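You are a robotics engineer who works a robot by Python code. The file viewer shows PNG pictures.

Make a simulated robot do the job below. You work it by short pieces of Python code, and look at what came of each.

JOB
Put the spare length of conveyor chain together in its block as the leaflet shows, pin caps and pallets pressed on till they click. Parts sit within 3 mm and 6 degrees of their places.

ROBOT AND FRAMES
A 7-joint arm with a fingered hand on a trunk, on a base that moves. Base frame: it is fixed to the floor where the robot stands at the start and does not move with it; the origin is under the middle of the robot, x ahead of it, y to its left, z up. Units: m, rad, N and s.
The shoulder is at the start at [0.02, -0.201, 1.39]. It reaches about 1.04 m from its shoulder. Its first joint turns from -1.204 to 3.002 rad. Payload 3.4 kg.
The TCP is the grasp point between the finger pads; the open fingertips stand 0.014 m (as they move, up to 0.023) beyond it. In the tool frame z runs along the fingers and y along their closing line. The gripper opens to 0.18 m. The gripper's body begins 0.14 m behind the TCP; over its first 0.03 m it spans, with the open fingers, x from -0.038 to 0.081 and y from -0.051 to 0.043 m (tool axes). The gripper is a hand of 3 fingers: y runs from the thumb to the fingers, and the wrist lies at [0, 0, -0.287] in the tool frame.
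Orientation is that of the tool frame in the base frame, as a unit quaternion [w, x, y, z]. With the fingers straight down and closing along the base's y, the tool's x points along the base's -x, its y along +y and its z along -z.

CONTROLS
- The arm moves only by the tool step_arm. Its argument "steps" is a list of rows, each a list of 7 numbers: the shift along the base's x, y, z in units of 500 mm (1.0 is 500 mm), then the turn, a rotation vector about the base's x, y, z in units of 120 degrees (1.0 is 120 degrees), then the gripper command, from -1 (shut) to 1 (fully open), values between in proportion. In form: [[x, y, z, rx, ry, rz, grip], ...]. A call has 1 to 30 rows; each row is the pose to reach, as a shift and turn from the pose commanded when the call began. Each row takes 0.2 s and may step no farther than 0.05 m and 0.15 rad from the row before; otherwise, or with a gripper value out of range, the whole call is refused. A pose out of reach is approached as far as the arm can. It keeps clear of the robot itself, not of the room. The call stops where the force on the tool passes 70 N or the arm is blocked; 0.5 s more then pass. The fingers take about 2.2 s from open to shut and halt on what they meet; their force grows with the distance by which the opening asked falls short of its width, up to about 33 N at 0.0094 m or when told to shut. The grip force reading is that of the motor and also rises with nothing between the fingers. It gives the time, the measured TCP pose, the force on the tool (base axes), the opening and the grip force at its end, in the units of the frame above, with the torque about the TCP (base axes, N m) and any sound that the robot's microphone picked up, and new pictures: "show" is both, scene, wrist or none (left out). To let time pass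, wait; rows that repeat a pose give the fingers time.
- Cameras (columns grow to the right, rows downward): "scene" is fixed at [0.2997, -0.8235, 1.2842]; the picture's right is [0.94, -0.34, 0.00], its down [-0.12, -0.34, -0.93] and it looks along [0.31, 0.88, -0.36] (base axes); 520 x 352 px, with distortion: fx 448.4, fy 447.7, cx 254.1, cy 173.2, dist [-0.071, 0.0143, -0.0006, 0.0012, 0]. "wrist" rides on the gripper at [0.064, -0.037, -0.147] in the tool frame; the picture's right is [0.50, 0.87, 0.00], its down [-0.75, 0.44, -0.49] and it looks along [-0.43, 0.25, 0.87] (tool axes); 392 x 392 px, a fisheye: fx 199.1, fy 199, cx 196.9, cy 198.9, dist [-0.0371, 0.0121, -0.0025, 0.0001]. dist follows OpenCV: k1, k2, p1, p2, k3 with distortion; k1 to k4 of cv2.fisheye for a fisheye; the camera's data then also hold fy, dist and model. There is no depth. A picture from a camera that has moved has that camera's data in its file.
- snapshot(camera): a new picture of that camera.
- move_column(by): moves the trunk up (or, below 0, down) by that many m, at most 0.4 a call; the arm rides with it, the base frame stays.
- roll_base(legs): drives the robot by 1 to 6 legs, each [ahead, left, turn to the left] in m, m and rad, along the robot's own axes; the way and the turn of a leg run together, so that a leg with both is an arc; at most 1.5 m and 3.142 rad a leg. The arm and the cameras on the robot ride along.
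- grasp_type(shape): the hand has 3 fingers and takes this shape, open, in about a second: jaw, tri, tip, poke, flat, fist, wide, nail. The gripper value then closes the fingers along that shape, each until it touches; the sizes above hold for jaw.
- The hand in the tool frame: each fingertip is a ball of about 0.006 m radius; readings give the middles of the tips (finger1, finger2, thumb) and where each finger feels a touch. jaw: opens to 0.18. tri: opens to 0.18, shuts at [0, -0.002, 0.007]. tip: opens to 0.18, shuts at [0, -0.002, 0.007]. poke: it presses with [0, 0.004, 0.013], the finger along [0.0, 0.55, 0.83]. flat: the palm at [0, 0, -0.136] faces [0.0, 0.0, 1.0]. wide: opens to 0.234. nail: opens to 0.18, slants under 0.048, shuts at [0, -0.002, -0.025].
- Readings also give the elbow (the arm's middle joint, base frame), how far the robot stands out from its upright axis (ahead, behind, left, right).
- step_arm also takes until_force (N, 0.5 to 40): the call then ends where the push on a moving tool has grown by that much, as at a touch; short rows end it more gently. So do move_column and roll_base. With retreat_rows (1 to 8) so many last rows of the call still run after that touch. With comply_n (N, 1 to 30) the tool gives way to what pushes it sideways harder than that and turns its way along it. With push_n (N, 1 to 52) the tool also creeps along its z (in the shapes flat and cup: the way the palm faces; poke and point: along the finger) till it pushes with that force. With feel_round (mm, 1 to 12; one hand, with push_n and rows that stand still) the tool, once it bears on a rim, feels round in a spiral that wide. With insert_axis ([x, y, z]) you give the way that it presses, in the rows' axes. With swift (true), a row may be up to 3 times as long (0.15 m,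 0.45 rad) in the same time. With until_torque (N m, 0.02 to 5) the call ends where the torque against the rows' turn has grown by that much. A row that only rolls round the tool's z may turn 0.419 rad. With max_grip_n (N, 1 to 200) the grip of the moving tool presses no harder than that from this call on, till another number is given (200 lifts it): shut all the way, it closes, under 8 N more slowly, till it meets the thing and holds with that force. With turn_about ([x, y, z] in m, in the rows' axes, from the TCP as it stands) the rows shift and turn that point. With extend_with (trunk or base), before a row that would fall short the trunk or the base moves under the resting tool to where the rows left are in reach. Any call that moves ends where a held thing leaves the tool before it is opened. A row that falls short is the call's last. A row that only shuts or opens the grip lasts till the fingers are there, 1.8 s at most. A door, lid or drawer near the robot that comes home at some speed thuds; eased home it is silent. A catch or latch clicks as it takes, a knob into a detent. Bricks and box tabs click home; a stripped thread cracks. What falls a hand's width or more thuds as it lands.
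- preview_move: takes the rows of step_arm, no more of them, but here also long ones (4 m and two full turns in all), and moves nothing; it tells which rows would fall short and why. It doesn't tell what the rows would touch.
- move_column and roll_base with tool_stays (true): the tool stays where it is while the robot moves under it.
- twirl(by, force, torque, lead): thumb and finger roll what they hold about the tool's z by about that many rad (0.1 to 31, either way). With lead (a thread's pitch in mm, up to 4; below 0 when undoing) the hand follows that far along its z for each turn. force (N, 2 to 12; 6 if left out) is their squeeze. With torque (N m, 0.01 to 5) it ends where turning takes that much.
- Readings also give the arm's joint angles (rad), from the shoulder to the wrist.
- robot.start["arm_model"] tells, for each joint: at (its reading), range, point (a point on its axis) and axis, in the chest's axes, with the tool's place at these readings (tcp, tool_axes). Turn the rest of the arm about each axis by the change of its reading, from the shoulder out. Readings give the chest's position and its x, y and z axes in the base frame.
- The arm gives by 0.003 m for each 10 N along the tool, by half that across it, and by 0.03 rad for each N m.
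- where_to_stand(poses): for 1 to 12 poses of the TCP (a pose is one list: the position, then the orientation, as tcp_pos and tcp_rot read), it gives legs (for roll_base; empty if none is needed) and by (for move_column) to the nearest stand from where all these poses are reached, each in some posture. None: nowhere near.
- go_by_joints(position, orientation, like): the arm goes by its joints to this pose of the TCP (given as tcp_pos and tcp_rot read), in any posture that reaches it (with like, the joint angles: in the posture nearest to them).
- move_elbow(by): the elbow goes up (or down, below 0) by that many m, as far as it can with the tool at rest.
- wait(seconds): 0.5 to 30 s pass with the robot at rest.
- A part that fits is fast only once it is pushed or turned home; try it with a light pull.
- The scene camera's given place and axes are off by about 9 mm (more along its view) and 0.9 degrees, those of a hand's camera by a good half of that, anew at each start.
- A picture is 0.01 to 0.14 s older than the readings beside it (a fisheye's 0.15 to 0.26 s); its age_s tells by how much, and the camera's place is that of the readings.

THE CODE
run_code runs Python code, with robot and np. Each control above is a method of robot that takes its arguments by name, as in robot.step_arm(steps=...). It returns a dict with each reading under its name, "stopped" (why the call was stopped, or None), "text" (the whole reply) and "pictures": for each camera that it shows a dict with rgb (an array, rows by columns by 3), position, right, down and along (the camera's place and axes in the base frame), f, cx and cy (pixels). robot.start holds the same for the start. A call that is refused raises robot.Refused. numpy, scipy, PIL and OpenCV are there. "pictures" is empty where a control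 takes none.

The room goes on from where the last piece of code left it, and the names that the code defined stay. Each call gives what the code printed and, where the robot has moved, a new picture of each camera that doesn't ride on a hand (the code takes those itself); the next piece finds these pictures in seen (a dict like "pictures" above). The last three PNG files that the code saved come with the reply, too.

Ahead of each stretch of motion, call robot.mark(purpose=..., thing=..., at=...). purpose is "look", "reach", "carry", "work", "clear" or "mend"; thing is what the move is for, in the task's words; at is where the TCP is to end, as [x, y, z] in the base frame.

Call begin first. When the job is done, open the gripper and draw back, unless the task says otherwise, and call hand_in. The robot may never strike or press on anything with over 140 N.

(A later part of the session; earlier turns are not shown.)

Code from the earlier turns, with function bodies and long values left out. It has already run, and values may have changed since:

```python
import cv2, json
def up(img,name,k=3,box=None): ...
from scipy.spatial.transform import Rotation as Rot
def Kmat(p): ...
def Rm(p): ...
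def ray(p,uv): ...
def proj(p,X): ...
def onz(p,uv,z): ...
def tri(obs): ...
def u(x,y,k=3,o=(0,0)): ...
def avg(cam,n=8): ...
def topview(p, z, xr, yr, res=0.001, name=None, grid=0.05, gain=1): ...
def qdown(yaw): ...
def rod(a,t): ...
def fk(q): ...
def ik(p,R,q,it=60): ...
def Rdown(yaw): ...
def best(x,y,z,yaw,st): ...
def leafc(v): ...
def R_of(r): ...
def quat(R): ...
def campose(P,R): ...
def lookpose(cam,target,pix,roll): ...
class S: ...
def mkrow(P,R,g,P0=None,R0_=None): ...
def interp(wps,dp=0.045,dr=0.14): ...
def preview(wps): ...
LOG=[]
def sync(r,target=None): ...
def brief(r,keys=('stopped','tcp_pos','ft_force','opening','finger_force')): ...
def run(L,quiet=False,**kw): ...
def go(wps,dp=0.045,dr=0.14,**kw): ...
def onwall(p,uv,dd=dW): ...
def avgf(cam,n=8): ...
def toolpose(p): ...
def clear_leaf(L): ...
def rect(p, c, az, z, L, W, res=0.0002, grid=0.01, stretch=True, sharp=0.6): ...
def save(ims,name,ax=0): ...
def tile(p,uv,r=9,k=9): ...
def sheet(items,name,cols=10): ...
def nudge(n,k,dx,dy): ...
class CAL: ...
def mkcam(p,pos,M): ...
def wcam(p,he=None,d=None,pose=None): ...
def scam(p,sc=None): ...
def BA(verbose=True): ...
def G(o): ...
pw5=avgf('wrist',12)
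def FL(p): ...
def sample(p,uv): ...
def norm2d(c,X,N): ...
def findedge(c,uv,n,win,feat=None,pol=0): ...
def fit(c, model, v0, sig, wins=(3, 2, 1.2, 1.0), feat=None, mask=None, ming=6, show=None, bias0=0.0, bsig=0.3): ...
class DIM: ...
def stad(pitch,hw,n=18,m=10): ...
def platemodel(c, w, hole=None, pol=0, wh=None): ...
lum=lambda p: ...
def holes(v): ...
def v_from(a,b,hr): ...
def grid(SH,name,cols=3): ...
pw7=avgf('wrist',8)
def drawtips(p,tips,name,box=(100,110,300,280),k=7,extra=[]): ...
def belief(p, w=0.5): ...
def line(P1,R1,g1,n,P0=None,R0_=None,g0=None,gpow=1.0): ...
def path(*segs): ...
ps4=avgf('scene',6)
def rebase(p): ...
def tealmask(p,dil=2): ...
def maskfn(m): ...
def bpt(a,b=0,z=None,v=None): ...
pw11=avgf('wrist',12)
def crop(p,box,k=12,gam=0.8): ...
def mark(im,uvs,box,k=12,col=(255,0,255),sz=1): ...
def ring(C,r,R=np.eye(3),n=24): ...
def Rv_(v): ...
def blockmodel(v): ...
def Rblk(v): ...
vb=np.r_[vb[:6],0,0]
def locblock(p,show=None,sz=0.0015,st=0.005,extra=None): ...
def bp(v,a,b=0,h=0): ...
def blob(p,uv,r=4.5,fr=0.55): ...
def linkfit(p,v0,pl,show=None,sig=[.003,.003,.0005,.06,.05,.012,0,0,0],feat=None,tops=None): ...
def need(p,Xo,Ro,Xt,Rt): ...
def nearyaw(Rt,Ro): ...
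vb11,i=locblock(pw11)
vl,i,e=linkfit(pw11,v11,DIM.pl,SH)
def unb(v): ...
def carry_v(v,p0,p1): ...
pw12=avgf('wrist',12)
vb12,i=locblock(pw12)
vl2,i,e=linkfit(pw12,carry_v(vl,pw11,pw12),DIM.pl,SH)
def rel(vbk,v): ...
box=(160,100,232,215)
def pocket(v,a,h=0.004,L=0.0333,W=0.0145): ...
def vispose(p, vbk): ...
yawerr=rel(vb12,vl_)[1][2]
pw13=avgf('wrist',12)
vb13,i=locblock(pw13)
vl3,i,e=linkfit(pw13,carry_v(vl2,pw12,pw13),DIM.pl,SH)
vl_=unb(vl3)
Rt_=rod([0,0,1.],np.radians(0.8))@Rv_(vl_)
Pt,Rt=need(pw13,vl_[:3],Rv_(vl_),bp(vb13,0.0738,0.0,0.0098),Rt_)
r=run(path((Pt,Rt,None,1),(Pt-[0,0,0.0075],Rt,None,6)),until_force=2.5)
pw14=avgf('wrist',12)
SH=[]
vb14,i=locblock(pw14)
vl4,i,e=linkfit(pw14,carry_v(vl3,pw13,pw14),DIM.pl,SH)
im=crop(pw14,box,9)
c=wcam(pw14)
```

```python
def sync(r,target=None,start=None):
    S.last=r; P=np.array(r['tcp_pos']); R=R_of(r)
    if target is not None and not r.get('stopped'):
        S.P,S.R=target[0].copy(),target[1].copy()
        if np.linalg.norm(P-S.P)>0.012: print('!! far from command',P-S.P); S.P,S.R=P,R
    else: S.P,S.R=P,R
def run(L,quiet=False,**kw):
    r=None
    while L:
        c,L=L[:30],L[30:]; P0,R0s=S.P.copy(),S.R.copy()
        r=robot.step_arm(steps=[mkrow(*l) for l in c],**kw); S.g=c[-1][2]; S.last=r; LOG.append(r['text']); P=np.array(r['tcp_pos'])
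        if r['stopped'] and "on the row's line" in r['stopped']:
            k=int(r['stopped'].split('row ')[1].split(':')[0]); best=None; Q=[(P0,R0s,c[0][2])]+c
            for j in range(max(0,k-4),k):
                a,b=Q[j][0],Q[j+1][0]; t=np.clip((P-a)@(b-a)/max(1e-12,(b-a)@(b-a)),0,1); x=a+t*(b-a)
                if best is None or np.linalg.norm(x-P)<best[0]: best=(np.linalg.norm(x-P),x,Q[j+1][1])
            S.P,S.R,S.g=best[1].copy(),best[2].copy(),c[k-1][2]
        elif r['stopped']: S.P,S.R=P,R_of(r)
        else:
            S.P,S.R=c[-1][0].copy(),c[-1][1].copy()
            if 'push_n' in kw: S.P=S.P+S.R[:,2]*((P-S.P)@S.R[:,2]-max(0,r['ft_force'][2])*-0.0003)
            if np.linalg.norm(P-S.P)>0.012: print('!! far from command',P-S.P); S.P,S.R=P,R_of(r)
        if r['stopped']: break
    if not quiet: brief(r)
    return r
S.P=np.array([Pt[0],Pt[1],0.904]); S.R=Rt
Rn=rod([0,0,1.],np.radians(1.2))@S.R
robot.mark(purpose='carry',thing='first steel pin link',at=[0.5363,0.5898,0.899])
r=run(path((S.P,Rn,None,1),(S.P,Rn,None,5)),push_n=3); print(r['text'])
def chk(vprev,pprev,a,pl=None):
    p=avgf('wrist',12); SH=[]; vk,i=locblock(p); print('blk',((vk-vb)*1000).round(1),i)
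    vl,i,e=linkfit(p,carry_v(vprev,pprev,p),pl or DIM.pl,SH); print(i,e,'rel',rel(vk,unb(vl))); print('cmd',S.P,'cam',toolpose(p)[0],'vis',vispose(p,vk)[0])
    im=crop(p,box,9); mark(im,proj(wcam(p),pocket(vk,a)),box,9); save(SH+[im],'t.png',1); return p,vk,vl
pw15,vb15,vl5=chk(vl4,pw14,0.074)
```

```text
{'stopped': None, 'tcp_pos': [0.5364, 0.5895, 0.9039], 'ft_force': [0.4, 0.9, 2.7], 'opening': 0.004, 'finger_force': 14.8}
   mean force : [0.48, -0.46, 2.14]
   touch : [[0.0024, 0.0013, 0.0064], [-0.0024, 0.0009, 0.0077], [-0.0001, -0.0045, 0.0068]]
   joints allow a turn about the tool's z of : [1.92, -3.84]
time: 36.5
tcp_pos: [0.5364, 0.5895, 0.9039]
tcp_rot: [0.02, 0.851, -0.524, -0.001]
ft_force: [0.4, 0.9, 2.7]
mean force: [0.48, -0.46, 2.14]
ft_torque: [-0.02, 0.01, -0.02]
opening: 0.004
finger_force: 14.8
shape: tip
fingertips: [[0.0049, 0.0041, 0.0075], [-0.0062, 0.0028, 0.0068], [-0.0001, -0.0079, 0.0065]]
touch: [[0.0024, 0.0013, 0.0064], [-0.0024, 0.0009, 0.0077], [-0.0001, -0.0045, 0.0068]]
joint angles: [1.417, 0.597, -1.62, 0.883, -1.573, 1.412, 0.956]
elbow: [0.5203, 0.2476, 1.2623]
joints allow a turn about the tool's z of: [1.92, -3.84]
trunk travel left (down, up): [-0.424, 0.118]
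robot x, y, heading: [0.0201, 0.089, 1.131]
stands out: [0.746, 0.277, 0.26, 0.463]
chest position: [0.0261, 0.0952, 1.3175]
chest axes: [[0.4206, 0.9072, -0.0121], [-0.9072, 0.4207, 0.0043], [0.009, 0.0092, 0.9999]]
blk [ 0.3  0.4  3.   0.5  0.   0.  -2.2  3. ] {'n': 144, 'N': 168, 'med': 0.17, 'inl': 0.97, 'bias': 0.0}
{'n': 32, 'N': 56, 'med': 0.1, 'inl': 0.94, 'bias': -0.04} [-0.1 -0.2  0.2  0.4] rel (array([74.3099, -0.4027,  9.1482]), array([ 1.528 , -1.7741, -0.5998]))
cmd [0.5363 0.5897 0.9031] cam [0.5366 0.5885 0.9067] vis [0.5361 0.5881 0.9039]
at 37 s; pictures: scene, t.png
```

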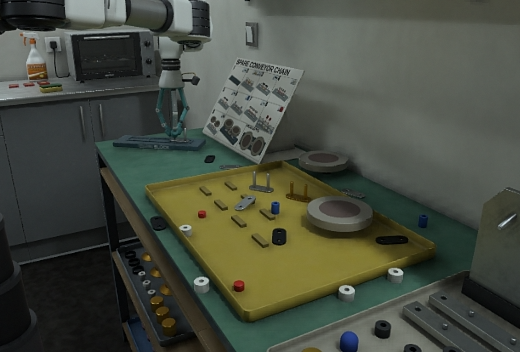

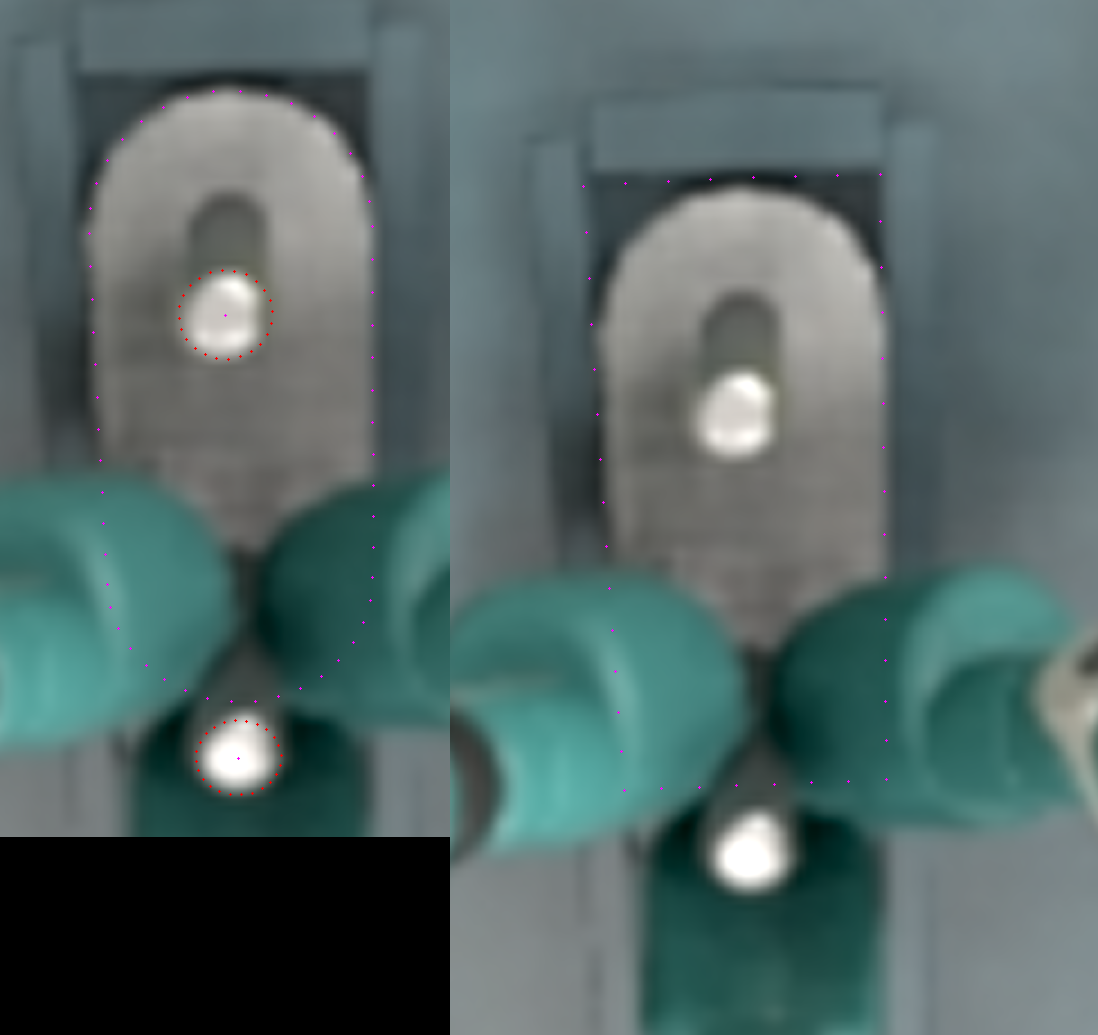

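```python
eB=Rblk(vb)[:,0]; nB=Rblk(vb)[:,1]; Z=np.array([0,0,1.])
Rn=rod([0,0,1.],np.radians(0.4))@S.R; P1=S.P+nB*0.0012+Z*0.001
r=run(path((P1,Rn,None,2)),quiet=True)
r=run(path((S.P,Rn,None,5)),push_n=2.5); 
pw16,vb16,vl6=chk(vl5,pw15,0.074)
```

```text
{'stopped': None, 'tcp_pos': [0.5387, 0.5906, 0.9028], 'ft_force': [-0.3, 0.0, 2.0], 'opening': 0.0043, 'finger_force': 15.1}
   mean force : [-0.44, -0.98, 1.07]
   touch : [[0.0027, 0.0011, 0.0059], [-0.0027, 0.0001, 0.0072], [-0.0002, -0.0055, 0.0077]]
   joints allow a turn about the tool's z of : [2.094, -3.84]
blk [ 1.3  0.8  2.3  0.2  0.   0.  -2.8  5.3] {'n': 143, 'N': 168, 'med': 0.15, 'inl': 0.97, 'bias': 0.0}
{'n': 33, 'N': 56, 'med': 0.16, 'inl': 0.88, 'bias': -0.04} [ 0.3 -0.2 -0.3  0.2] rel (array([74.3954,  0.5592,  9.0226]), array([ 3.362 , -1.4274, -0.9121]))
cmd [0.5369 0.5907 0.9022] cam [0.5384 0.5901 0.9059] vis [0.5369 0.5893 0.9039]
at 38 s; pictures: scene, t.png
```

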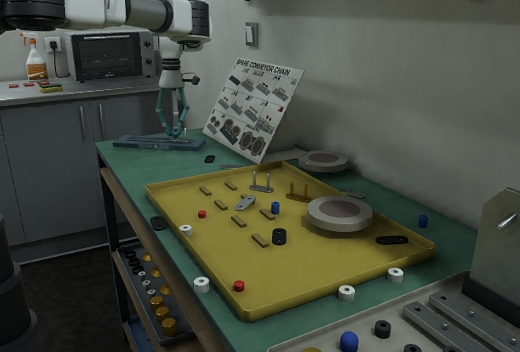

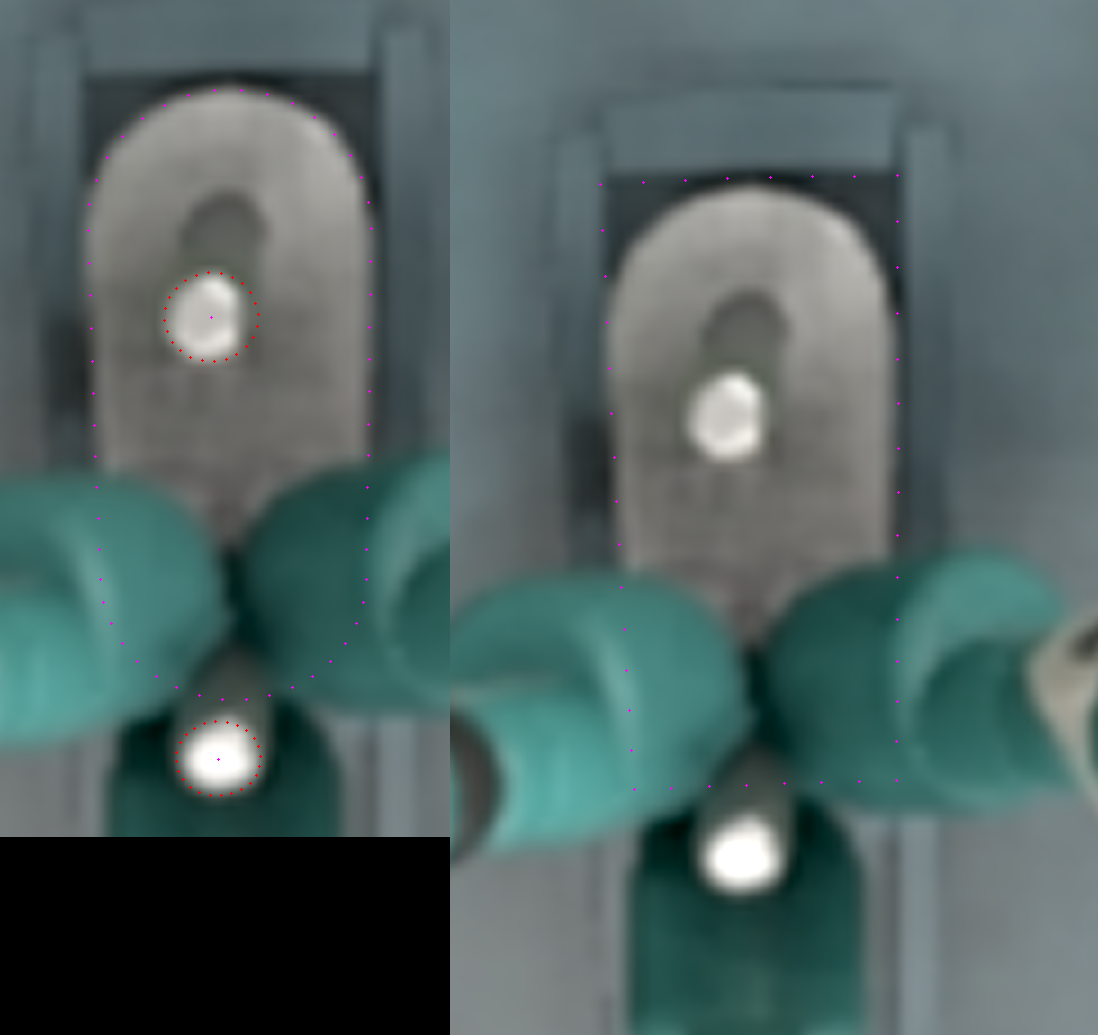

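```python
def planeview(c,O,e1,e2,L,W,res=0.0002,grid=0.005,sharp=0.6):
    a=np.arange(-L/2,L/2+1e-9,res); b=np.arange(W/2,-W/2-1e-9,-res); A,B=np.meshgrid(a,b)
    uv=proj(c,(np.array(O)+A[...,None]*e1+B[...,None]*e2).reshape(-1,3)).reshape(A.shape+(2,)).astype(np.float32)
    f=FL(c); f=f+sharp*(f-cv2.GaussianBlur(f,(0,0),0.9)); im=cv2.remap(f,uv[...,0],uv[...,1],cv2.INTER_CUBIC); lo,hi=np.percentile(im,[0.3,99.7]); im=np.ascontiguousarray((255*((im-lo)/(hi-lo)).clip(0,1)**0.8).astype(np.uint8))
    for x in np.arange(-np.floor(L/2/grid),np.floor(L/2/grid)+1)*grid:
        for y in np.arange(-np.floor(W/2/grid),np.floor(W/2/grid)+1)*grid:
            cv2.drawMarker(im,(int(round((x+L/2)/res)),int(round((W/2-y)/res))),(255,0,255),cv2.MARKER_CROSS,11 if abs(x)+abs(y)<1e-9 else 3,1)
    return im
ims=[]
for p in (pw7,pw5):
    c=wcam(p); v,i=fit(c,blockmodel,vb,[.003,.003,.0005,.01,0,0,.002,.002],mask=maskfn(tealmask(p)),bsig=0.05,wins=(1.5,1,1)); print((v-vb)*1000,i)
    ims.append(planeview(c,bp(v,0.06,-vb[5]/2),eB,Z,0.2,0.06,0.00015))
    ims.append(planeview(c,bp(v,0.06,-0.0195),eB,Z,0.2,0.04,0.00015))
save(ims,'t.png')
ps5=avgf('scene',20); save([crop(ps5,(150,120,212,156),24),crop(ps4,(150,120,212,156),24)],'l.png')
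```

```text
[ -1.6979   4.3832   0.1335 -15.5837   0.       0.      13.6997  16.5124] {'n': 88, 'N': 168, 'med': 0.1, 'inl': 0.88, 'bias': 0.01}
[0.5129 3.1312 0.1158 3.9637 0.     0.     0.432  6.7085] {'n': 154, 'N': 168, 'med': 0.11, 'inl': 0.95, 'bias': 0.17}
at 38 s; pictures: t.png, l.png
```

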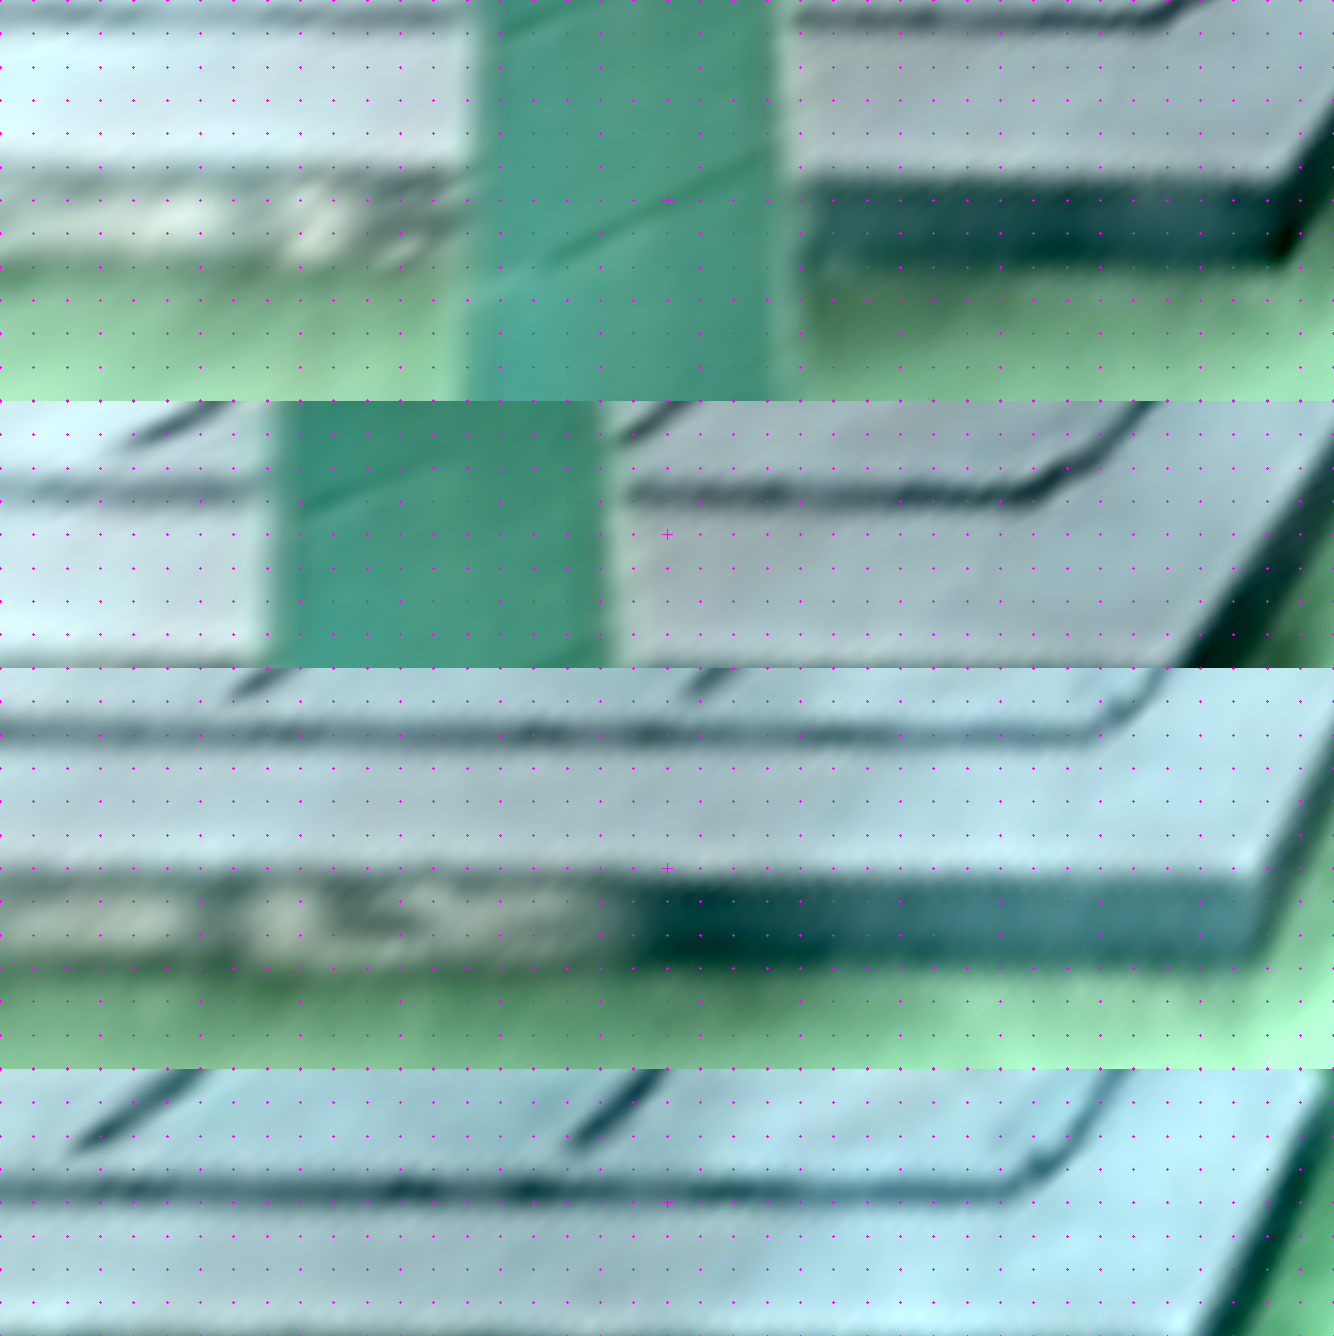

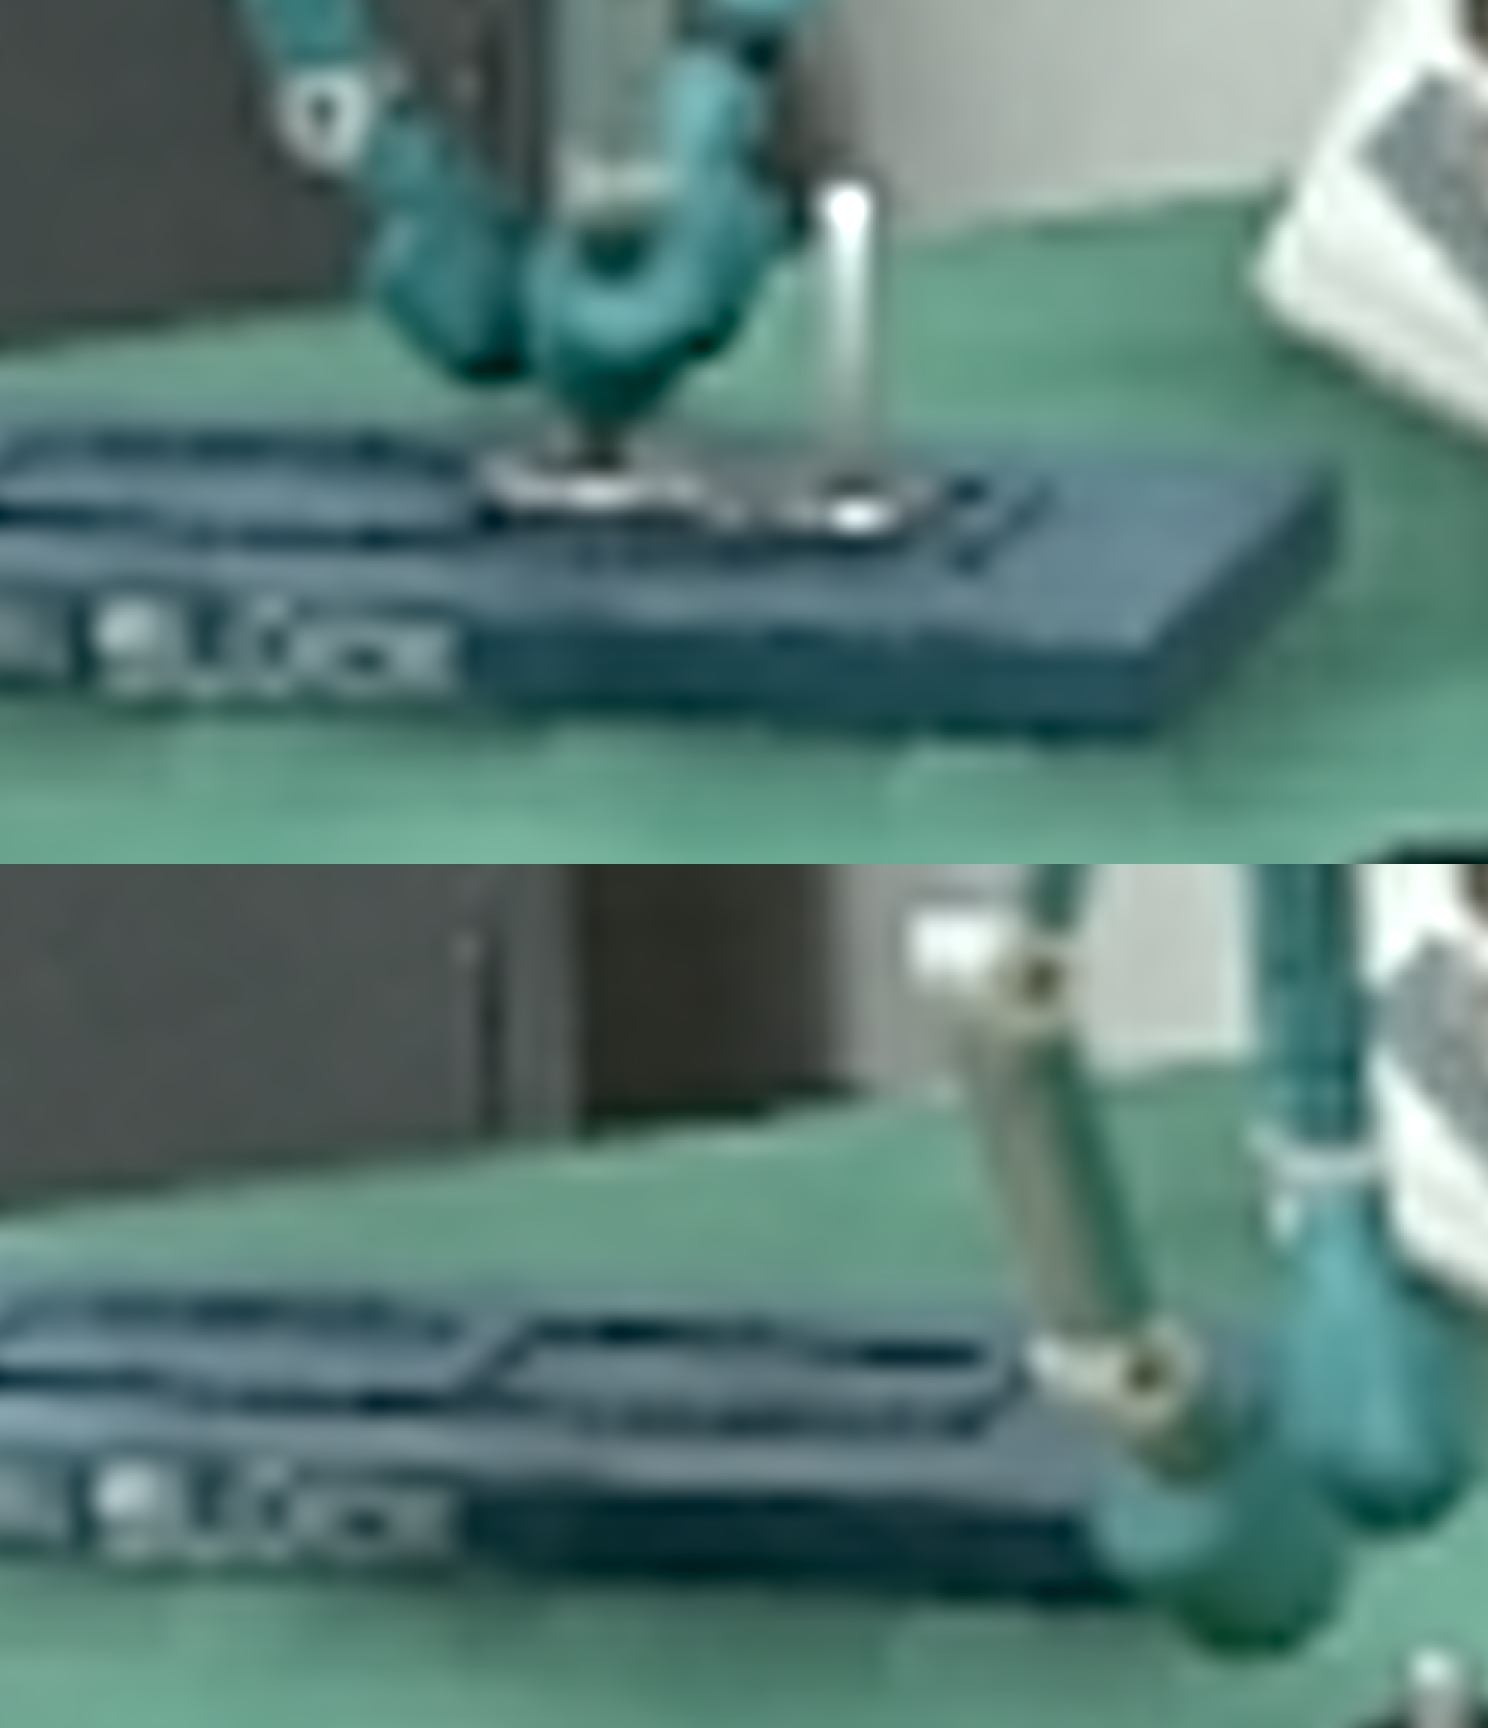

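```python
P1=S.P-nB*0.0010+eB*0.0013+Z*0.001
r=run(path((P1,None,None,2)),quiet=True)
r=run(path((S.P,None,None,6)),push_n=2.5); 
pw17,vb17,vl7=chk(vl6,pw16,0.074)
ps5=avgf('scene',10); save([crop(ps5,(150,120,212,156),24)],'l.png')
```

```text
{'stopped': None, 'tcp_pos': [0.5381, 0.5918, 0.9026], 'ft_force': [-1.0, 0.7, 0.8], 'opening': 0.005, 'finger_force': 15.1}
   mean force : [-0.47, 0.02, 0.34]
   touch : [[0.0033, 0.0017, 0.0071], [-0.0034, 0.001, 0.0071], [-0.0001, -0.0049, 0.007]]
   joints allow a turn about the tool's z of : [2.094, -3.84]
blk [ 0.   2.   2.4  0.3  0.   0.  -0.1  4.8] {'n': 146, 'N': 168, 'med': 0.13, 'inl': 0.97, 'bias': -0.0}
{'n': 32, 'N': 56, 'med': 0.1, 'inl': 1.0, 'bias': 0.09} [-0.1 -0.6  0.1  0.1] rel (array([75.8319,  0.3912,  7.0077]), array([ 1.1629,  0.2874, -0.2374]))
cmd [0.5375 0.5891 0.9025] cam [0.5374 0.5899 0.9038] vis [0.5372 0.588  0.9016]
at 41 s; pictures: scene, t.png, l.png
```

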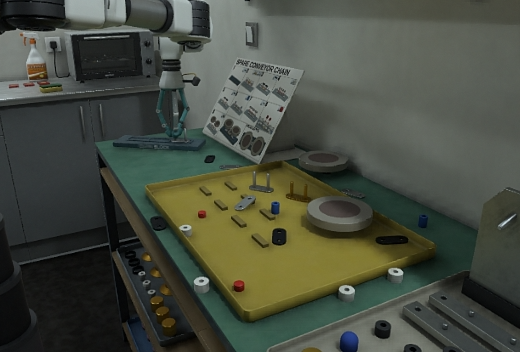

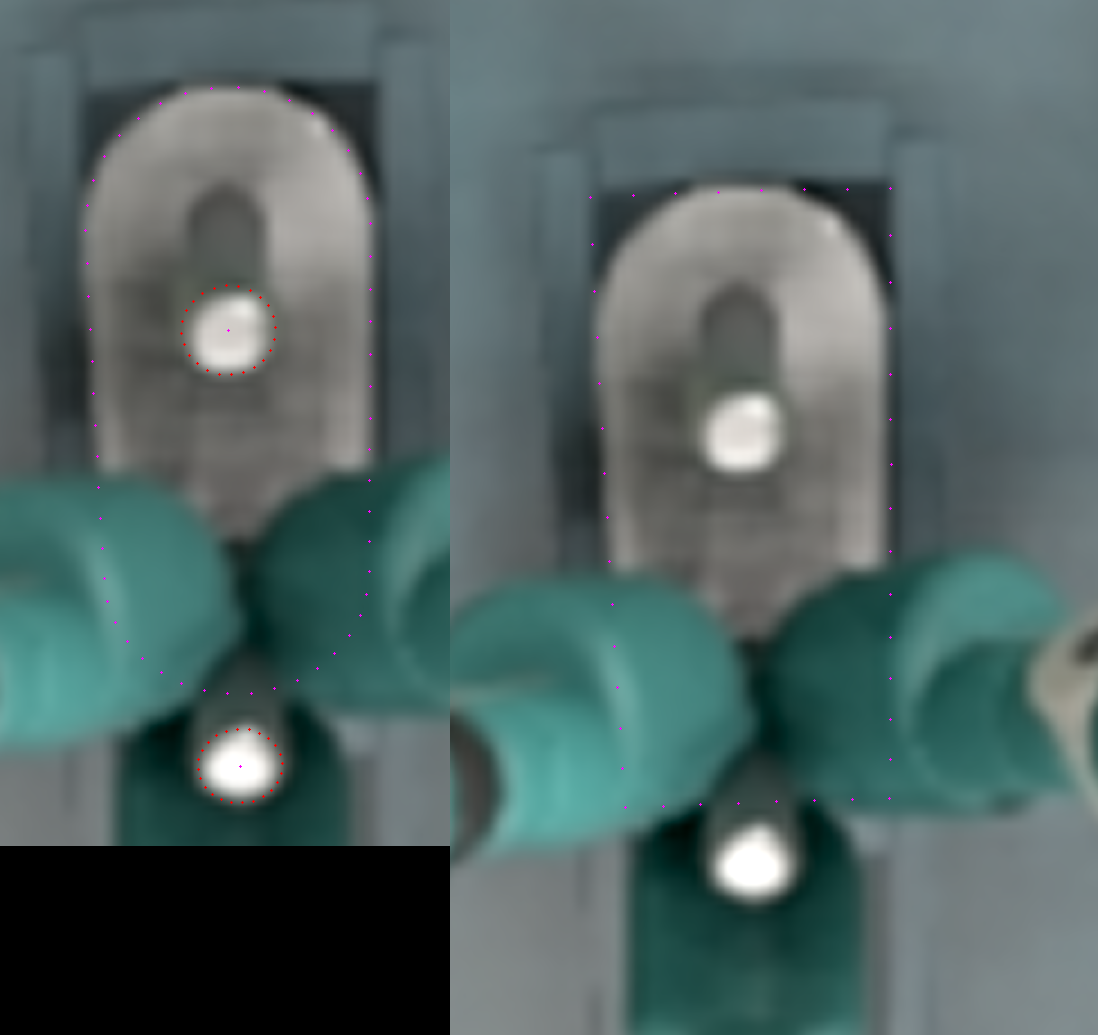

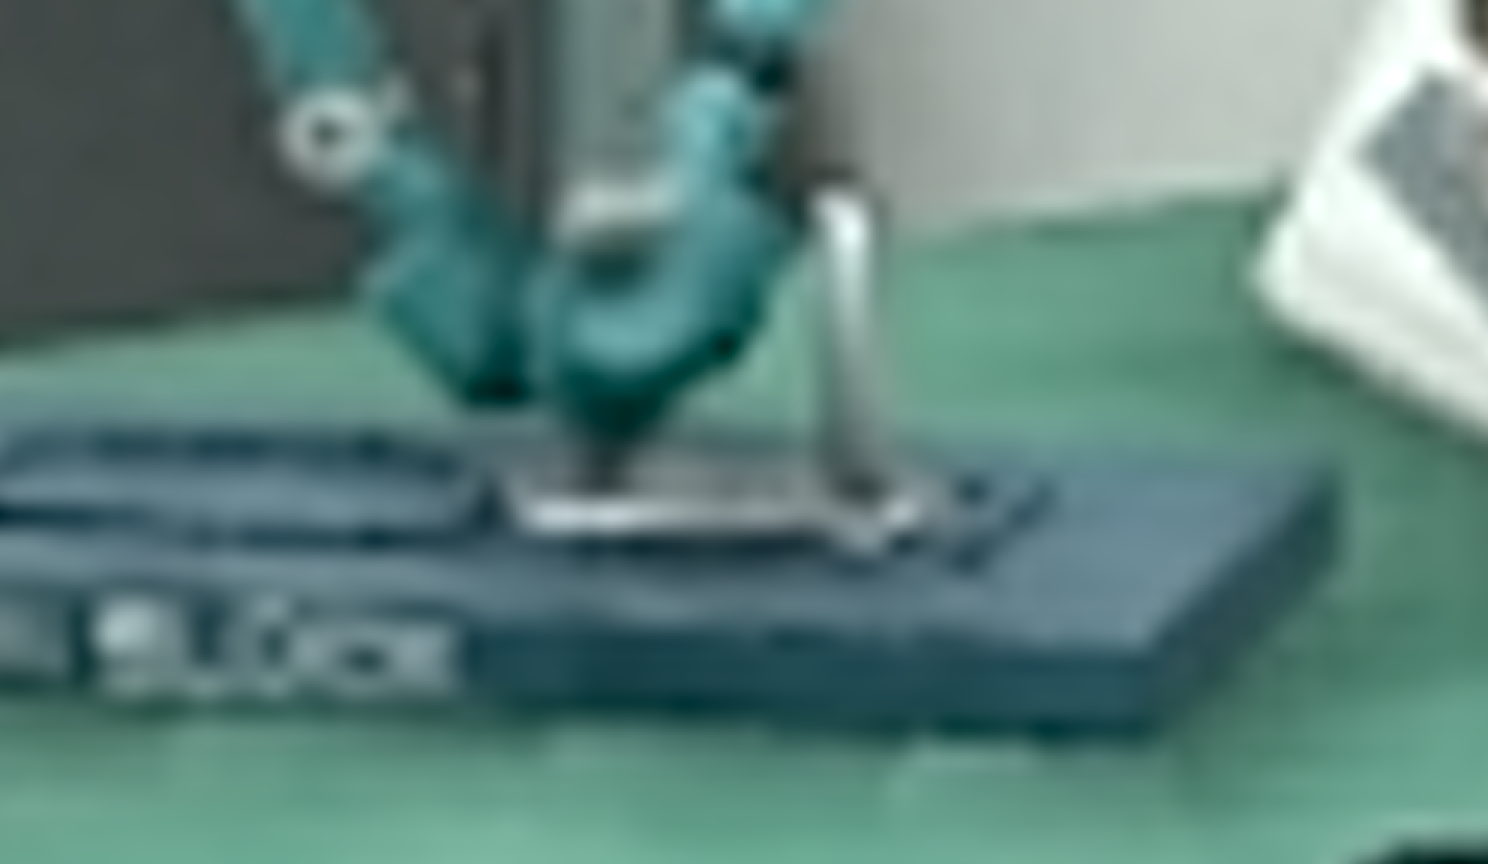

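```python
r=run(path((S.P-Z*0.0015-nB*0.0003,None,None,2)),quiet=True); print(r['ft_force'],r['tcp_pos'])
r=run(path((S.P,None,None,4)),push_n=4); 
pw18,vb18,vl8=chk(vl7,pw17,0.0748)
ps5=avgf('scene',10); save([crop(ps5,(150,120,212,156),24)],'l.png')
```

```text
[-1.0, -0.7, 2.4] [0.538, 0.5917, 0.9022]
{'stopped': None, 'tcp_pos': [0.538, 0.5917, 0.9021], 'ft_force': [-0.7, -0.8, 3.3], 'opening': 0.0048, 'finger_force': 15.2}
   mean force : [-0.27, -0.42, 3.06]
   touch : [[0.0031, 0.0016, 0.0074], [-0.0043, 0.0025, 0.008], [0.0005, -0.0041, 0.0075]]
   joints allow a turn about the tool's z of : [2.094, -3.84]
blk [ 0.4  1.6  6.3  0.6  0.   0.  -1.4 15. ] {'n': 141, 'N': 168, 'med': 0.14, 'inl': 0.94, 'bias': -0.78}
{'n': 32, 'N': 56, 'med': 0.12, 'inl': 1.0, 'bias': 0.1} [ 0.1 -0.2 -0.1  0.3] rel (array([75.2235,  0.4302,  3.6269]), array([ 0.0456,  1.0774, -0.5593]))
cmd [0.5373 0.5889 0.9012] cam [0.5373 0.5897 0.9033] vis [0.5365 0.5883 0.8979]
at 42 s; pictures: scene, t.png, l.png
```

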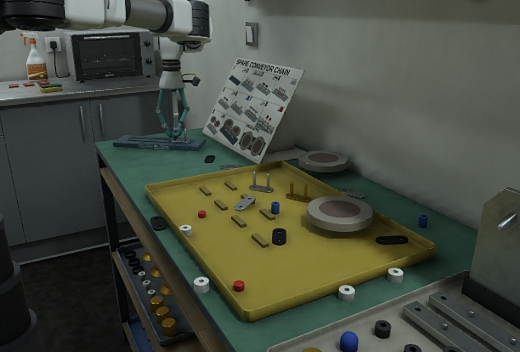

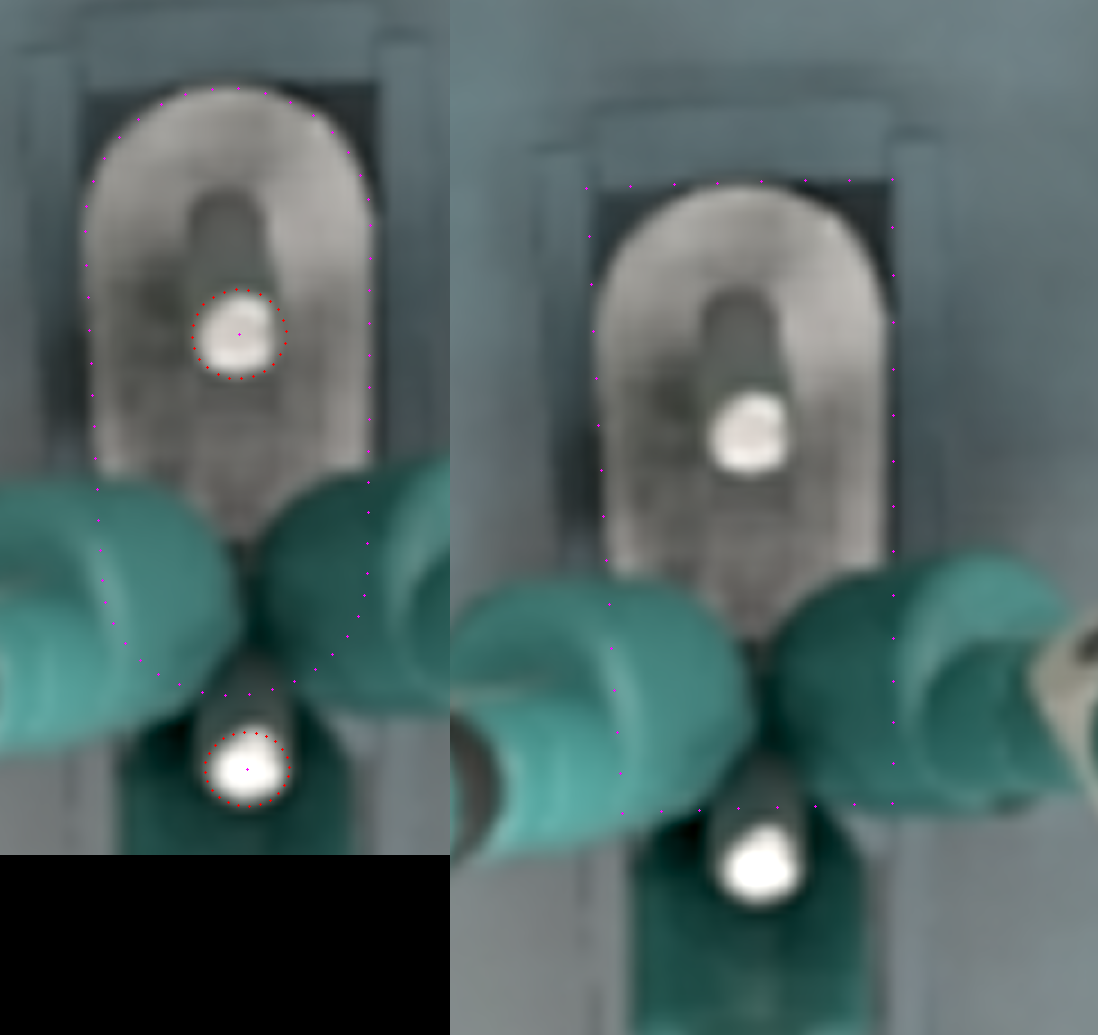

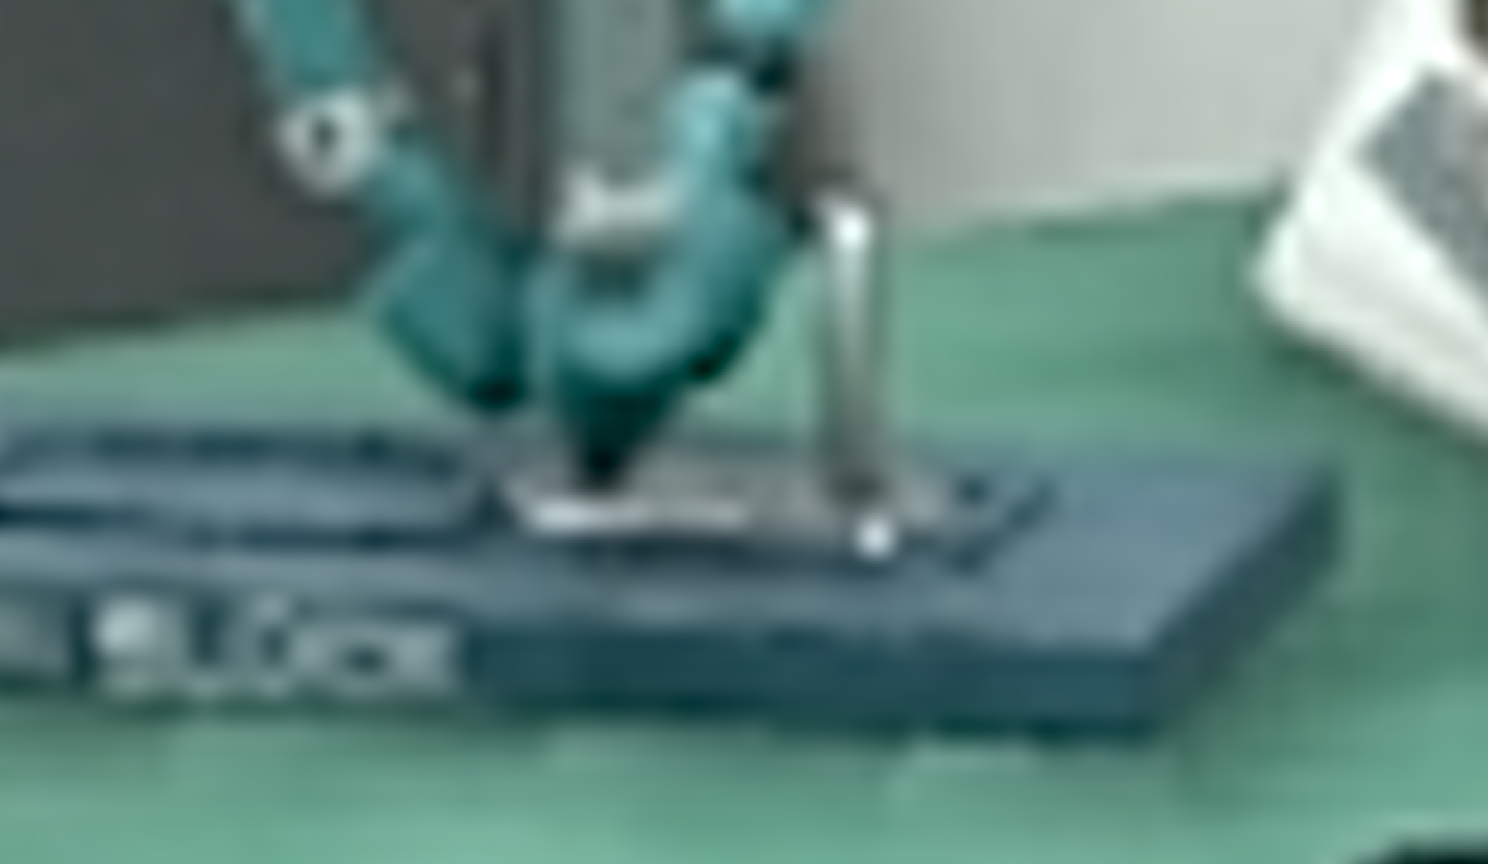

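```python
robot.mark(purpose='clear',thing='first steel pin link',at=[S.P[0],S.P[1],0.945])
R118=Rdown(vb[3]+np.radians(150)); P1=S.P+Z*0.001
r=run(path((P1,None,G(0.03),3),(P1+Z*0.02,None,G(0.04),2),(P1+Z*0.045,R118,G(0.06),3))); print(r['fingertips'])
pw19=avgf('wrist',16); SH=[]
def locblock(p,show=None,sz=0.0015,st=0.005,extra=None):
    c=wcam(p); m=tealmask(p)
    if extra is not None: m=m|extra
    return fit(c,blockmodel,vb,[.003,.003,sz,.01,0,0,st,st],mask=maskfn(m),show=show,bsig=0.001,wins=(4,2.5,1.5,1,1))
vb19,i=locblock(pw19,SH); print((vb19-vb)*1000,i)
v0=np.r_[bp(vb19,0.075,0,0.0045),vb19[3],0,0,DIM.pitch,DIM.hw,0]
v,i,e=linkfit(pw19,v0,DIM.pl,SH,sig=[.002,.002,.0003,.05,.05,.05,.001,.001,0]); print(v,i,e,rel(vb19,v))
im=crop(pw19,(160,90,232,200),9); mark(im,proj(wcam(pw19),pocket(vb19,0.0748,0.003)),(160,90,232,200),9); save(SH[1:]+[im],'t.png',1)
ps5=avgf('scene',10); save([crop(ps5,(150,120,212,156),24)],'l.png')
```

```text
{'stopped': None, 'tcp_pos': [0.5384, 0.5917, 0.9447], 'ft_force': [0.3, -0.8, -0.5], 'opening': 0.0585, 'finger_force': 0.1}
   joints allow a turn about the tool's z of : [1.92, -3.84]
[[0.0309, 0.018, 0.0065], [-0.0311, 0.0177, 0.0084], [0.0008, -0.0359, 0.0082]]
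[ 0.3361  1.6338  1.7001 -1.1834  0.      0.     -1.8269  6.5119] {'n': 142, 'N': 168, 'med': 0.17, 'inl': 0.94, 'bias': 0.0}
[ 0.5516  0.58    0.8736 -0.5587  0.0012 -0.018   0.0385  0.0138  0.    ] {'n': 56, 'N': 56, 'med': 0.11, 'inl': 0.95, 'bias': 0.0} [-0.1  1.   0.1 -0.7] (array([75.0227,  0.3971,  4.5134]), array([ 0.1727, -1.4032, -0.3077]))
at 46 s; pictures: scene, t.png, l.png
```

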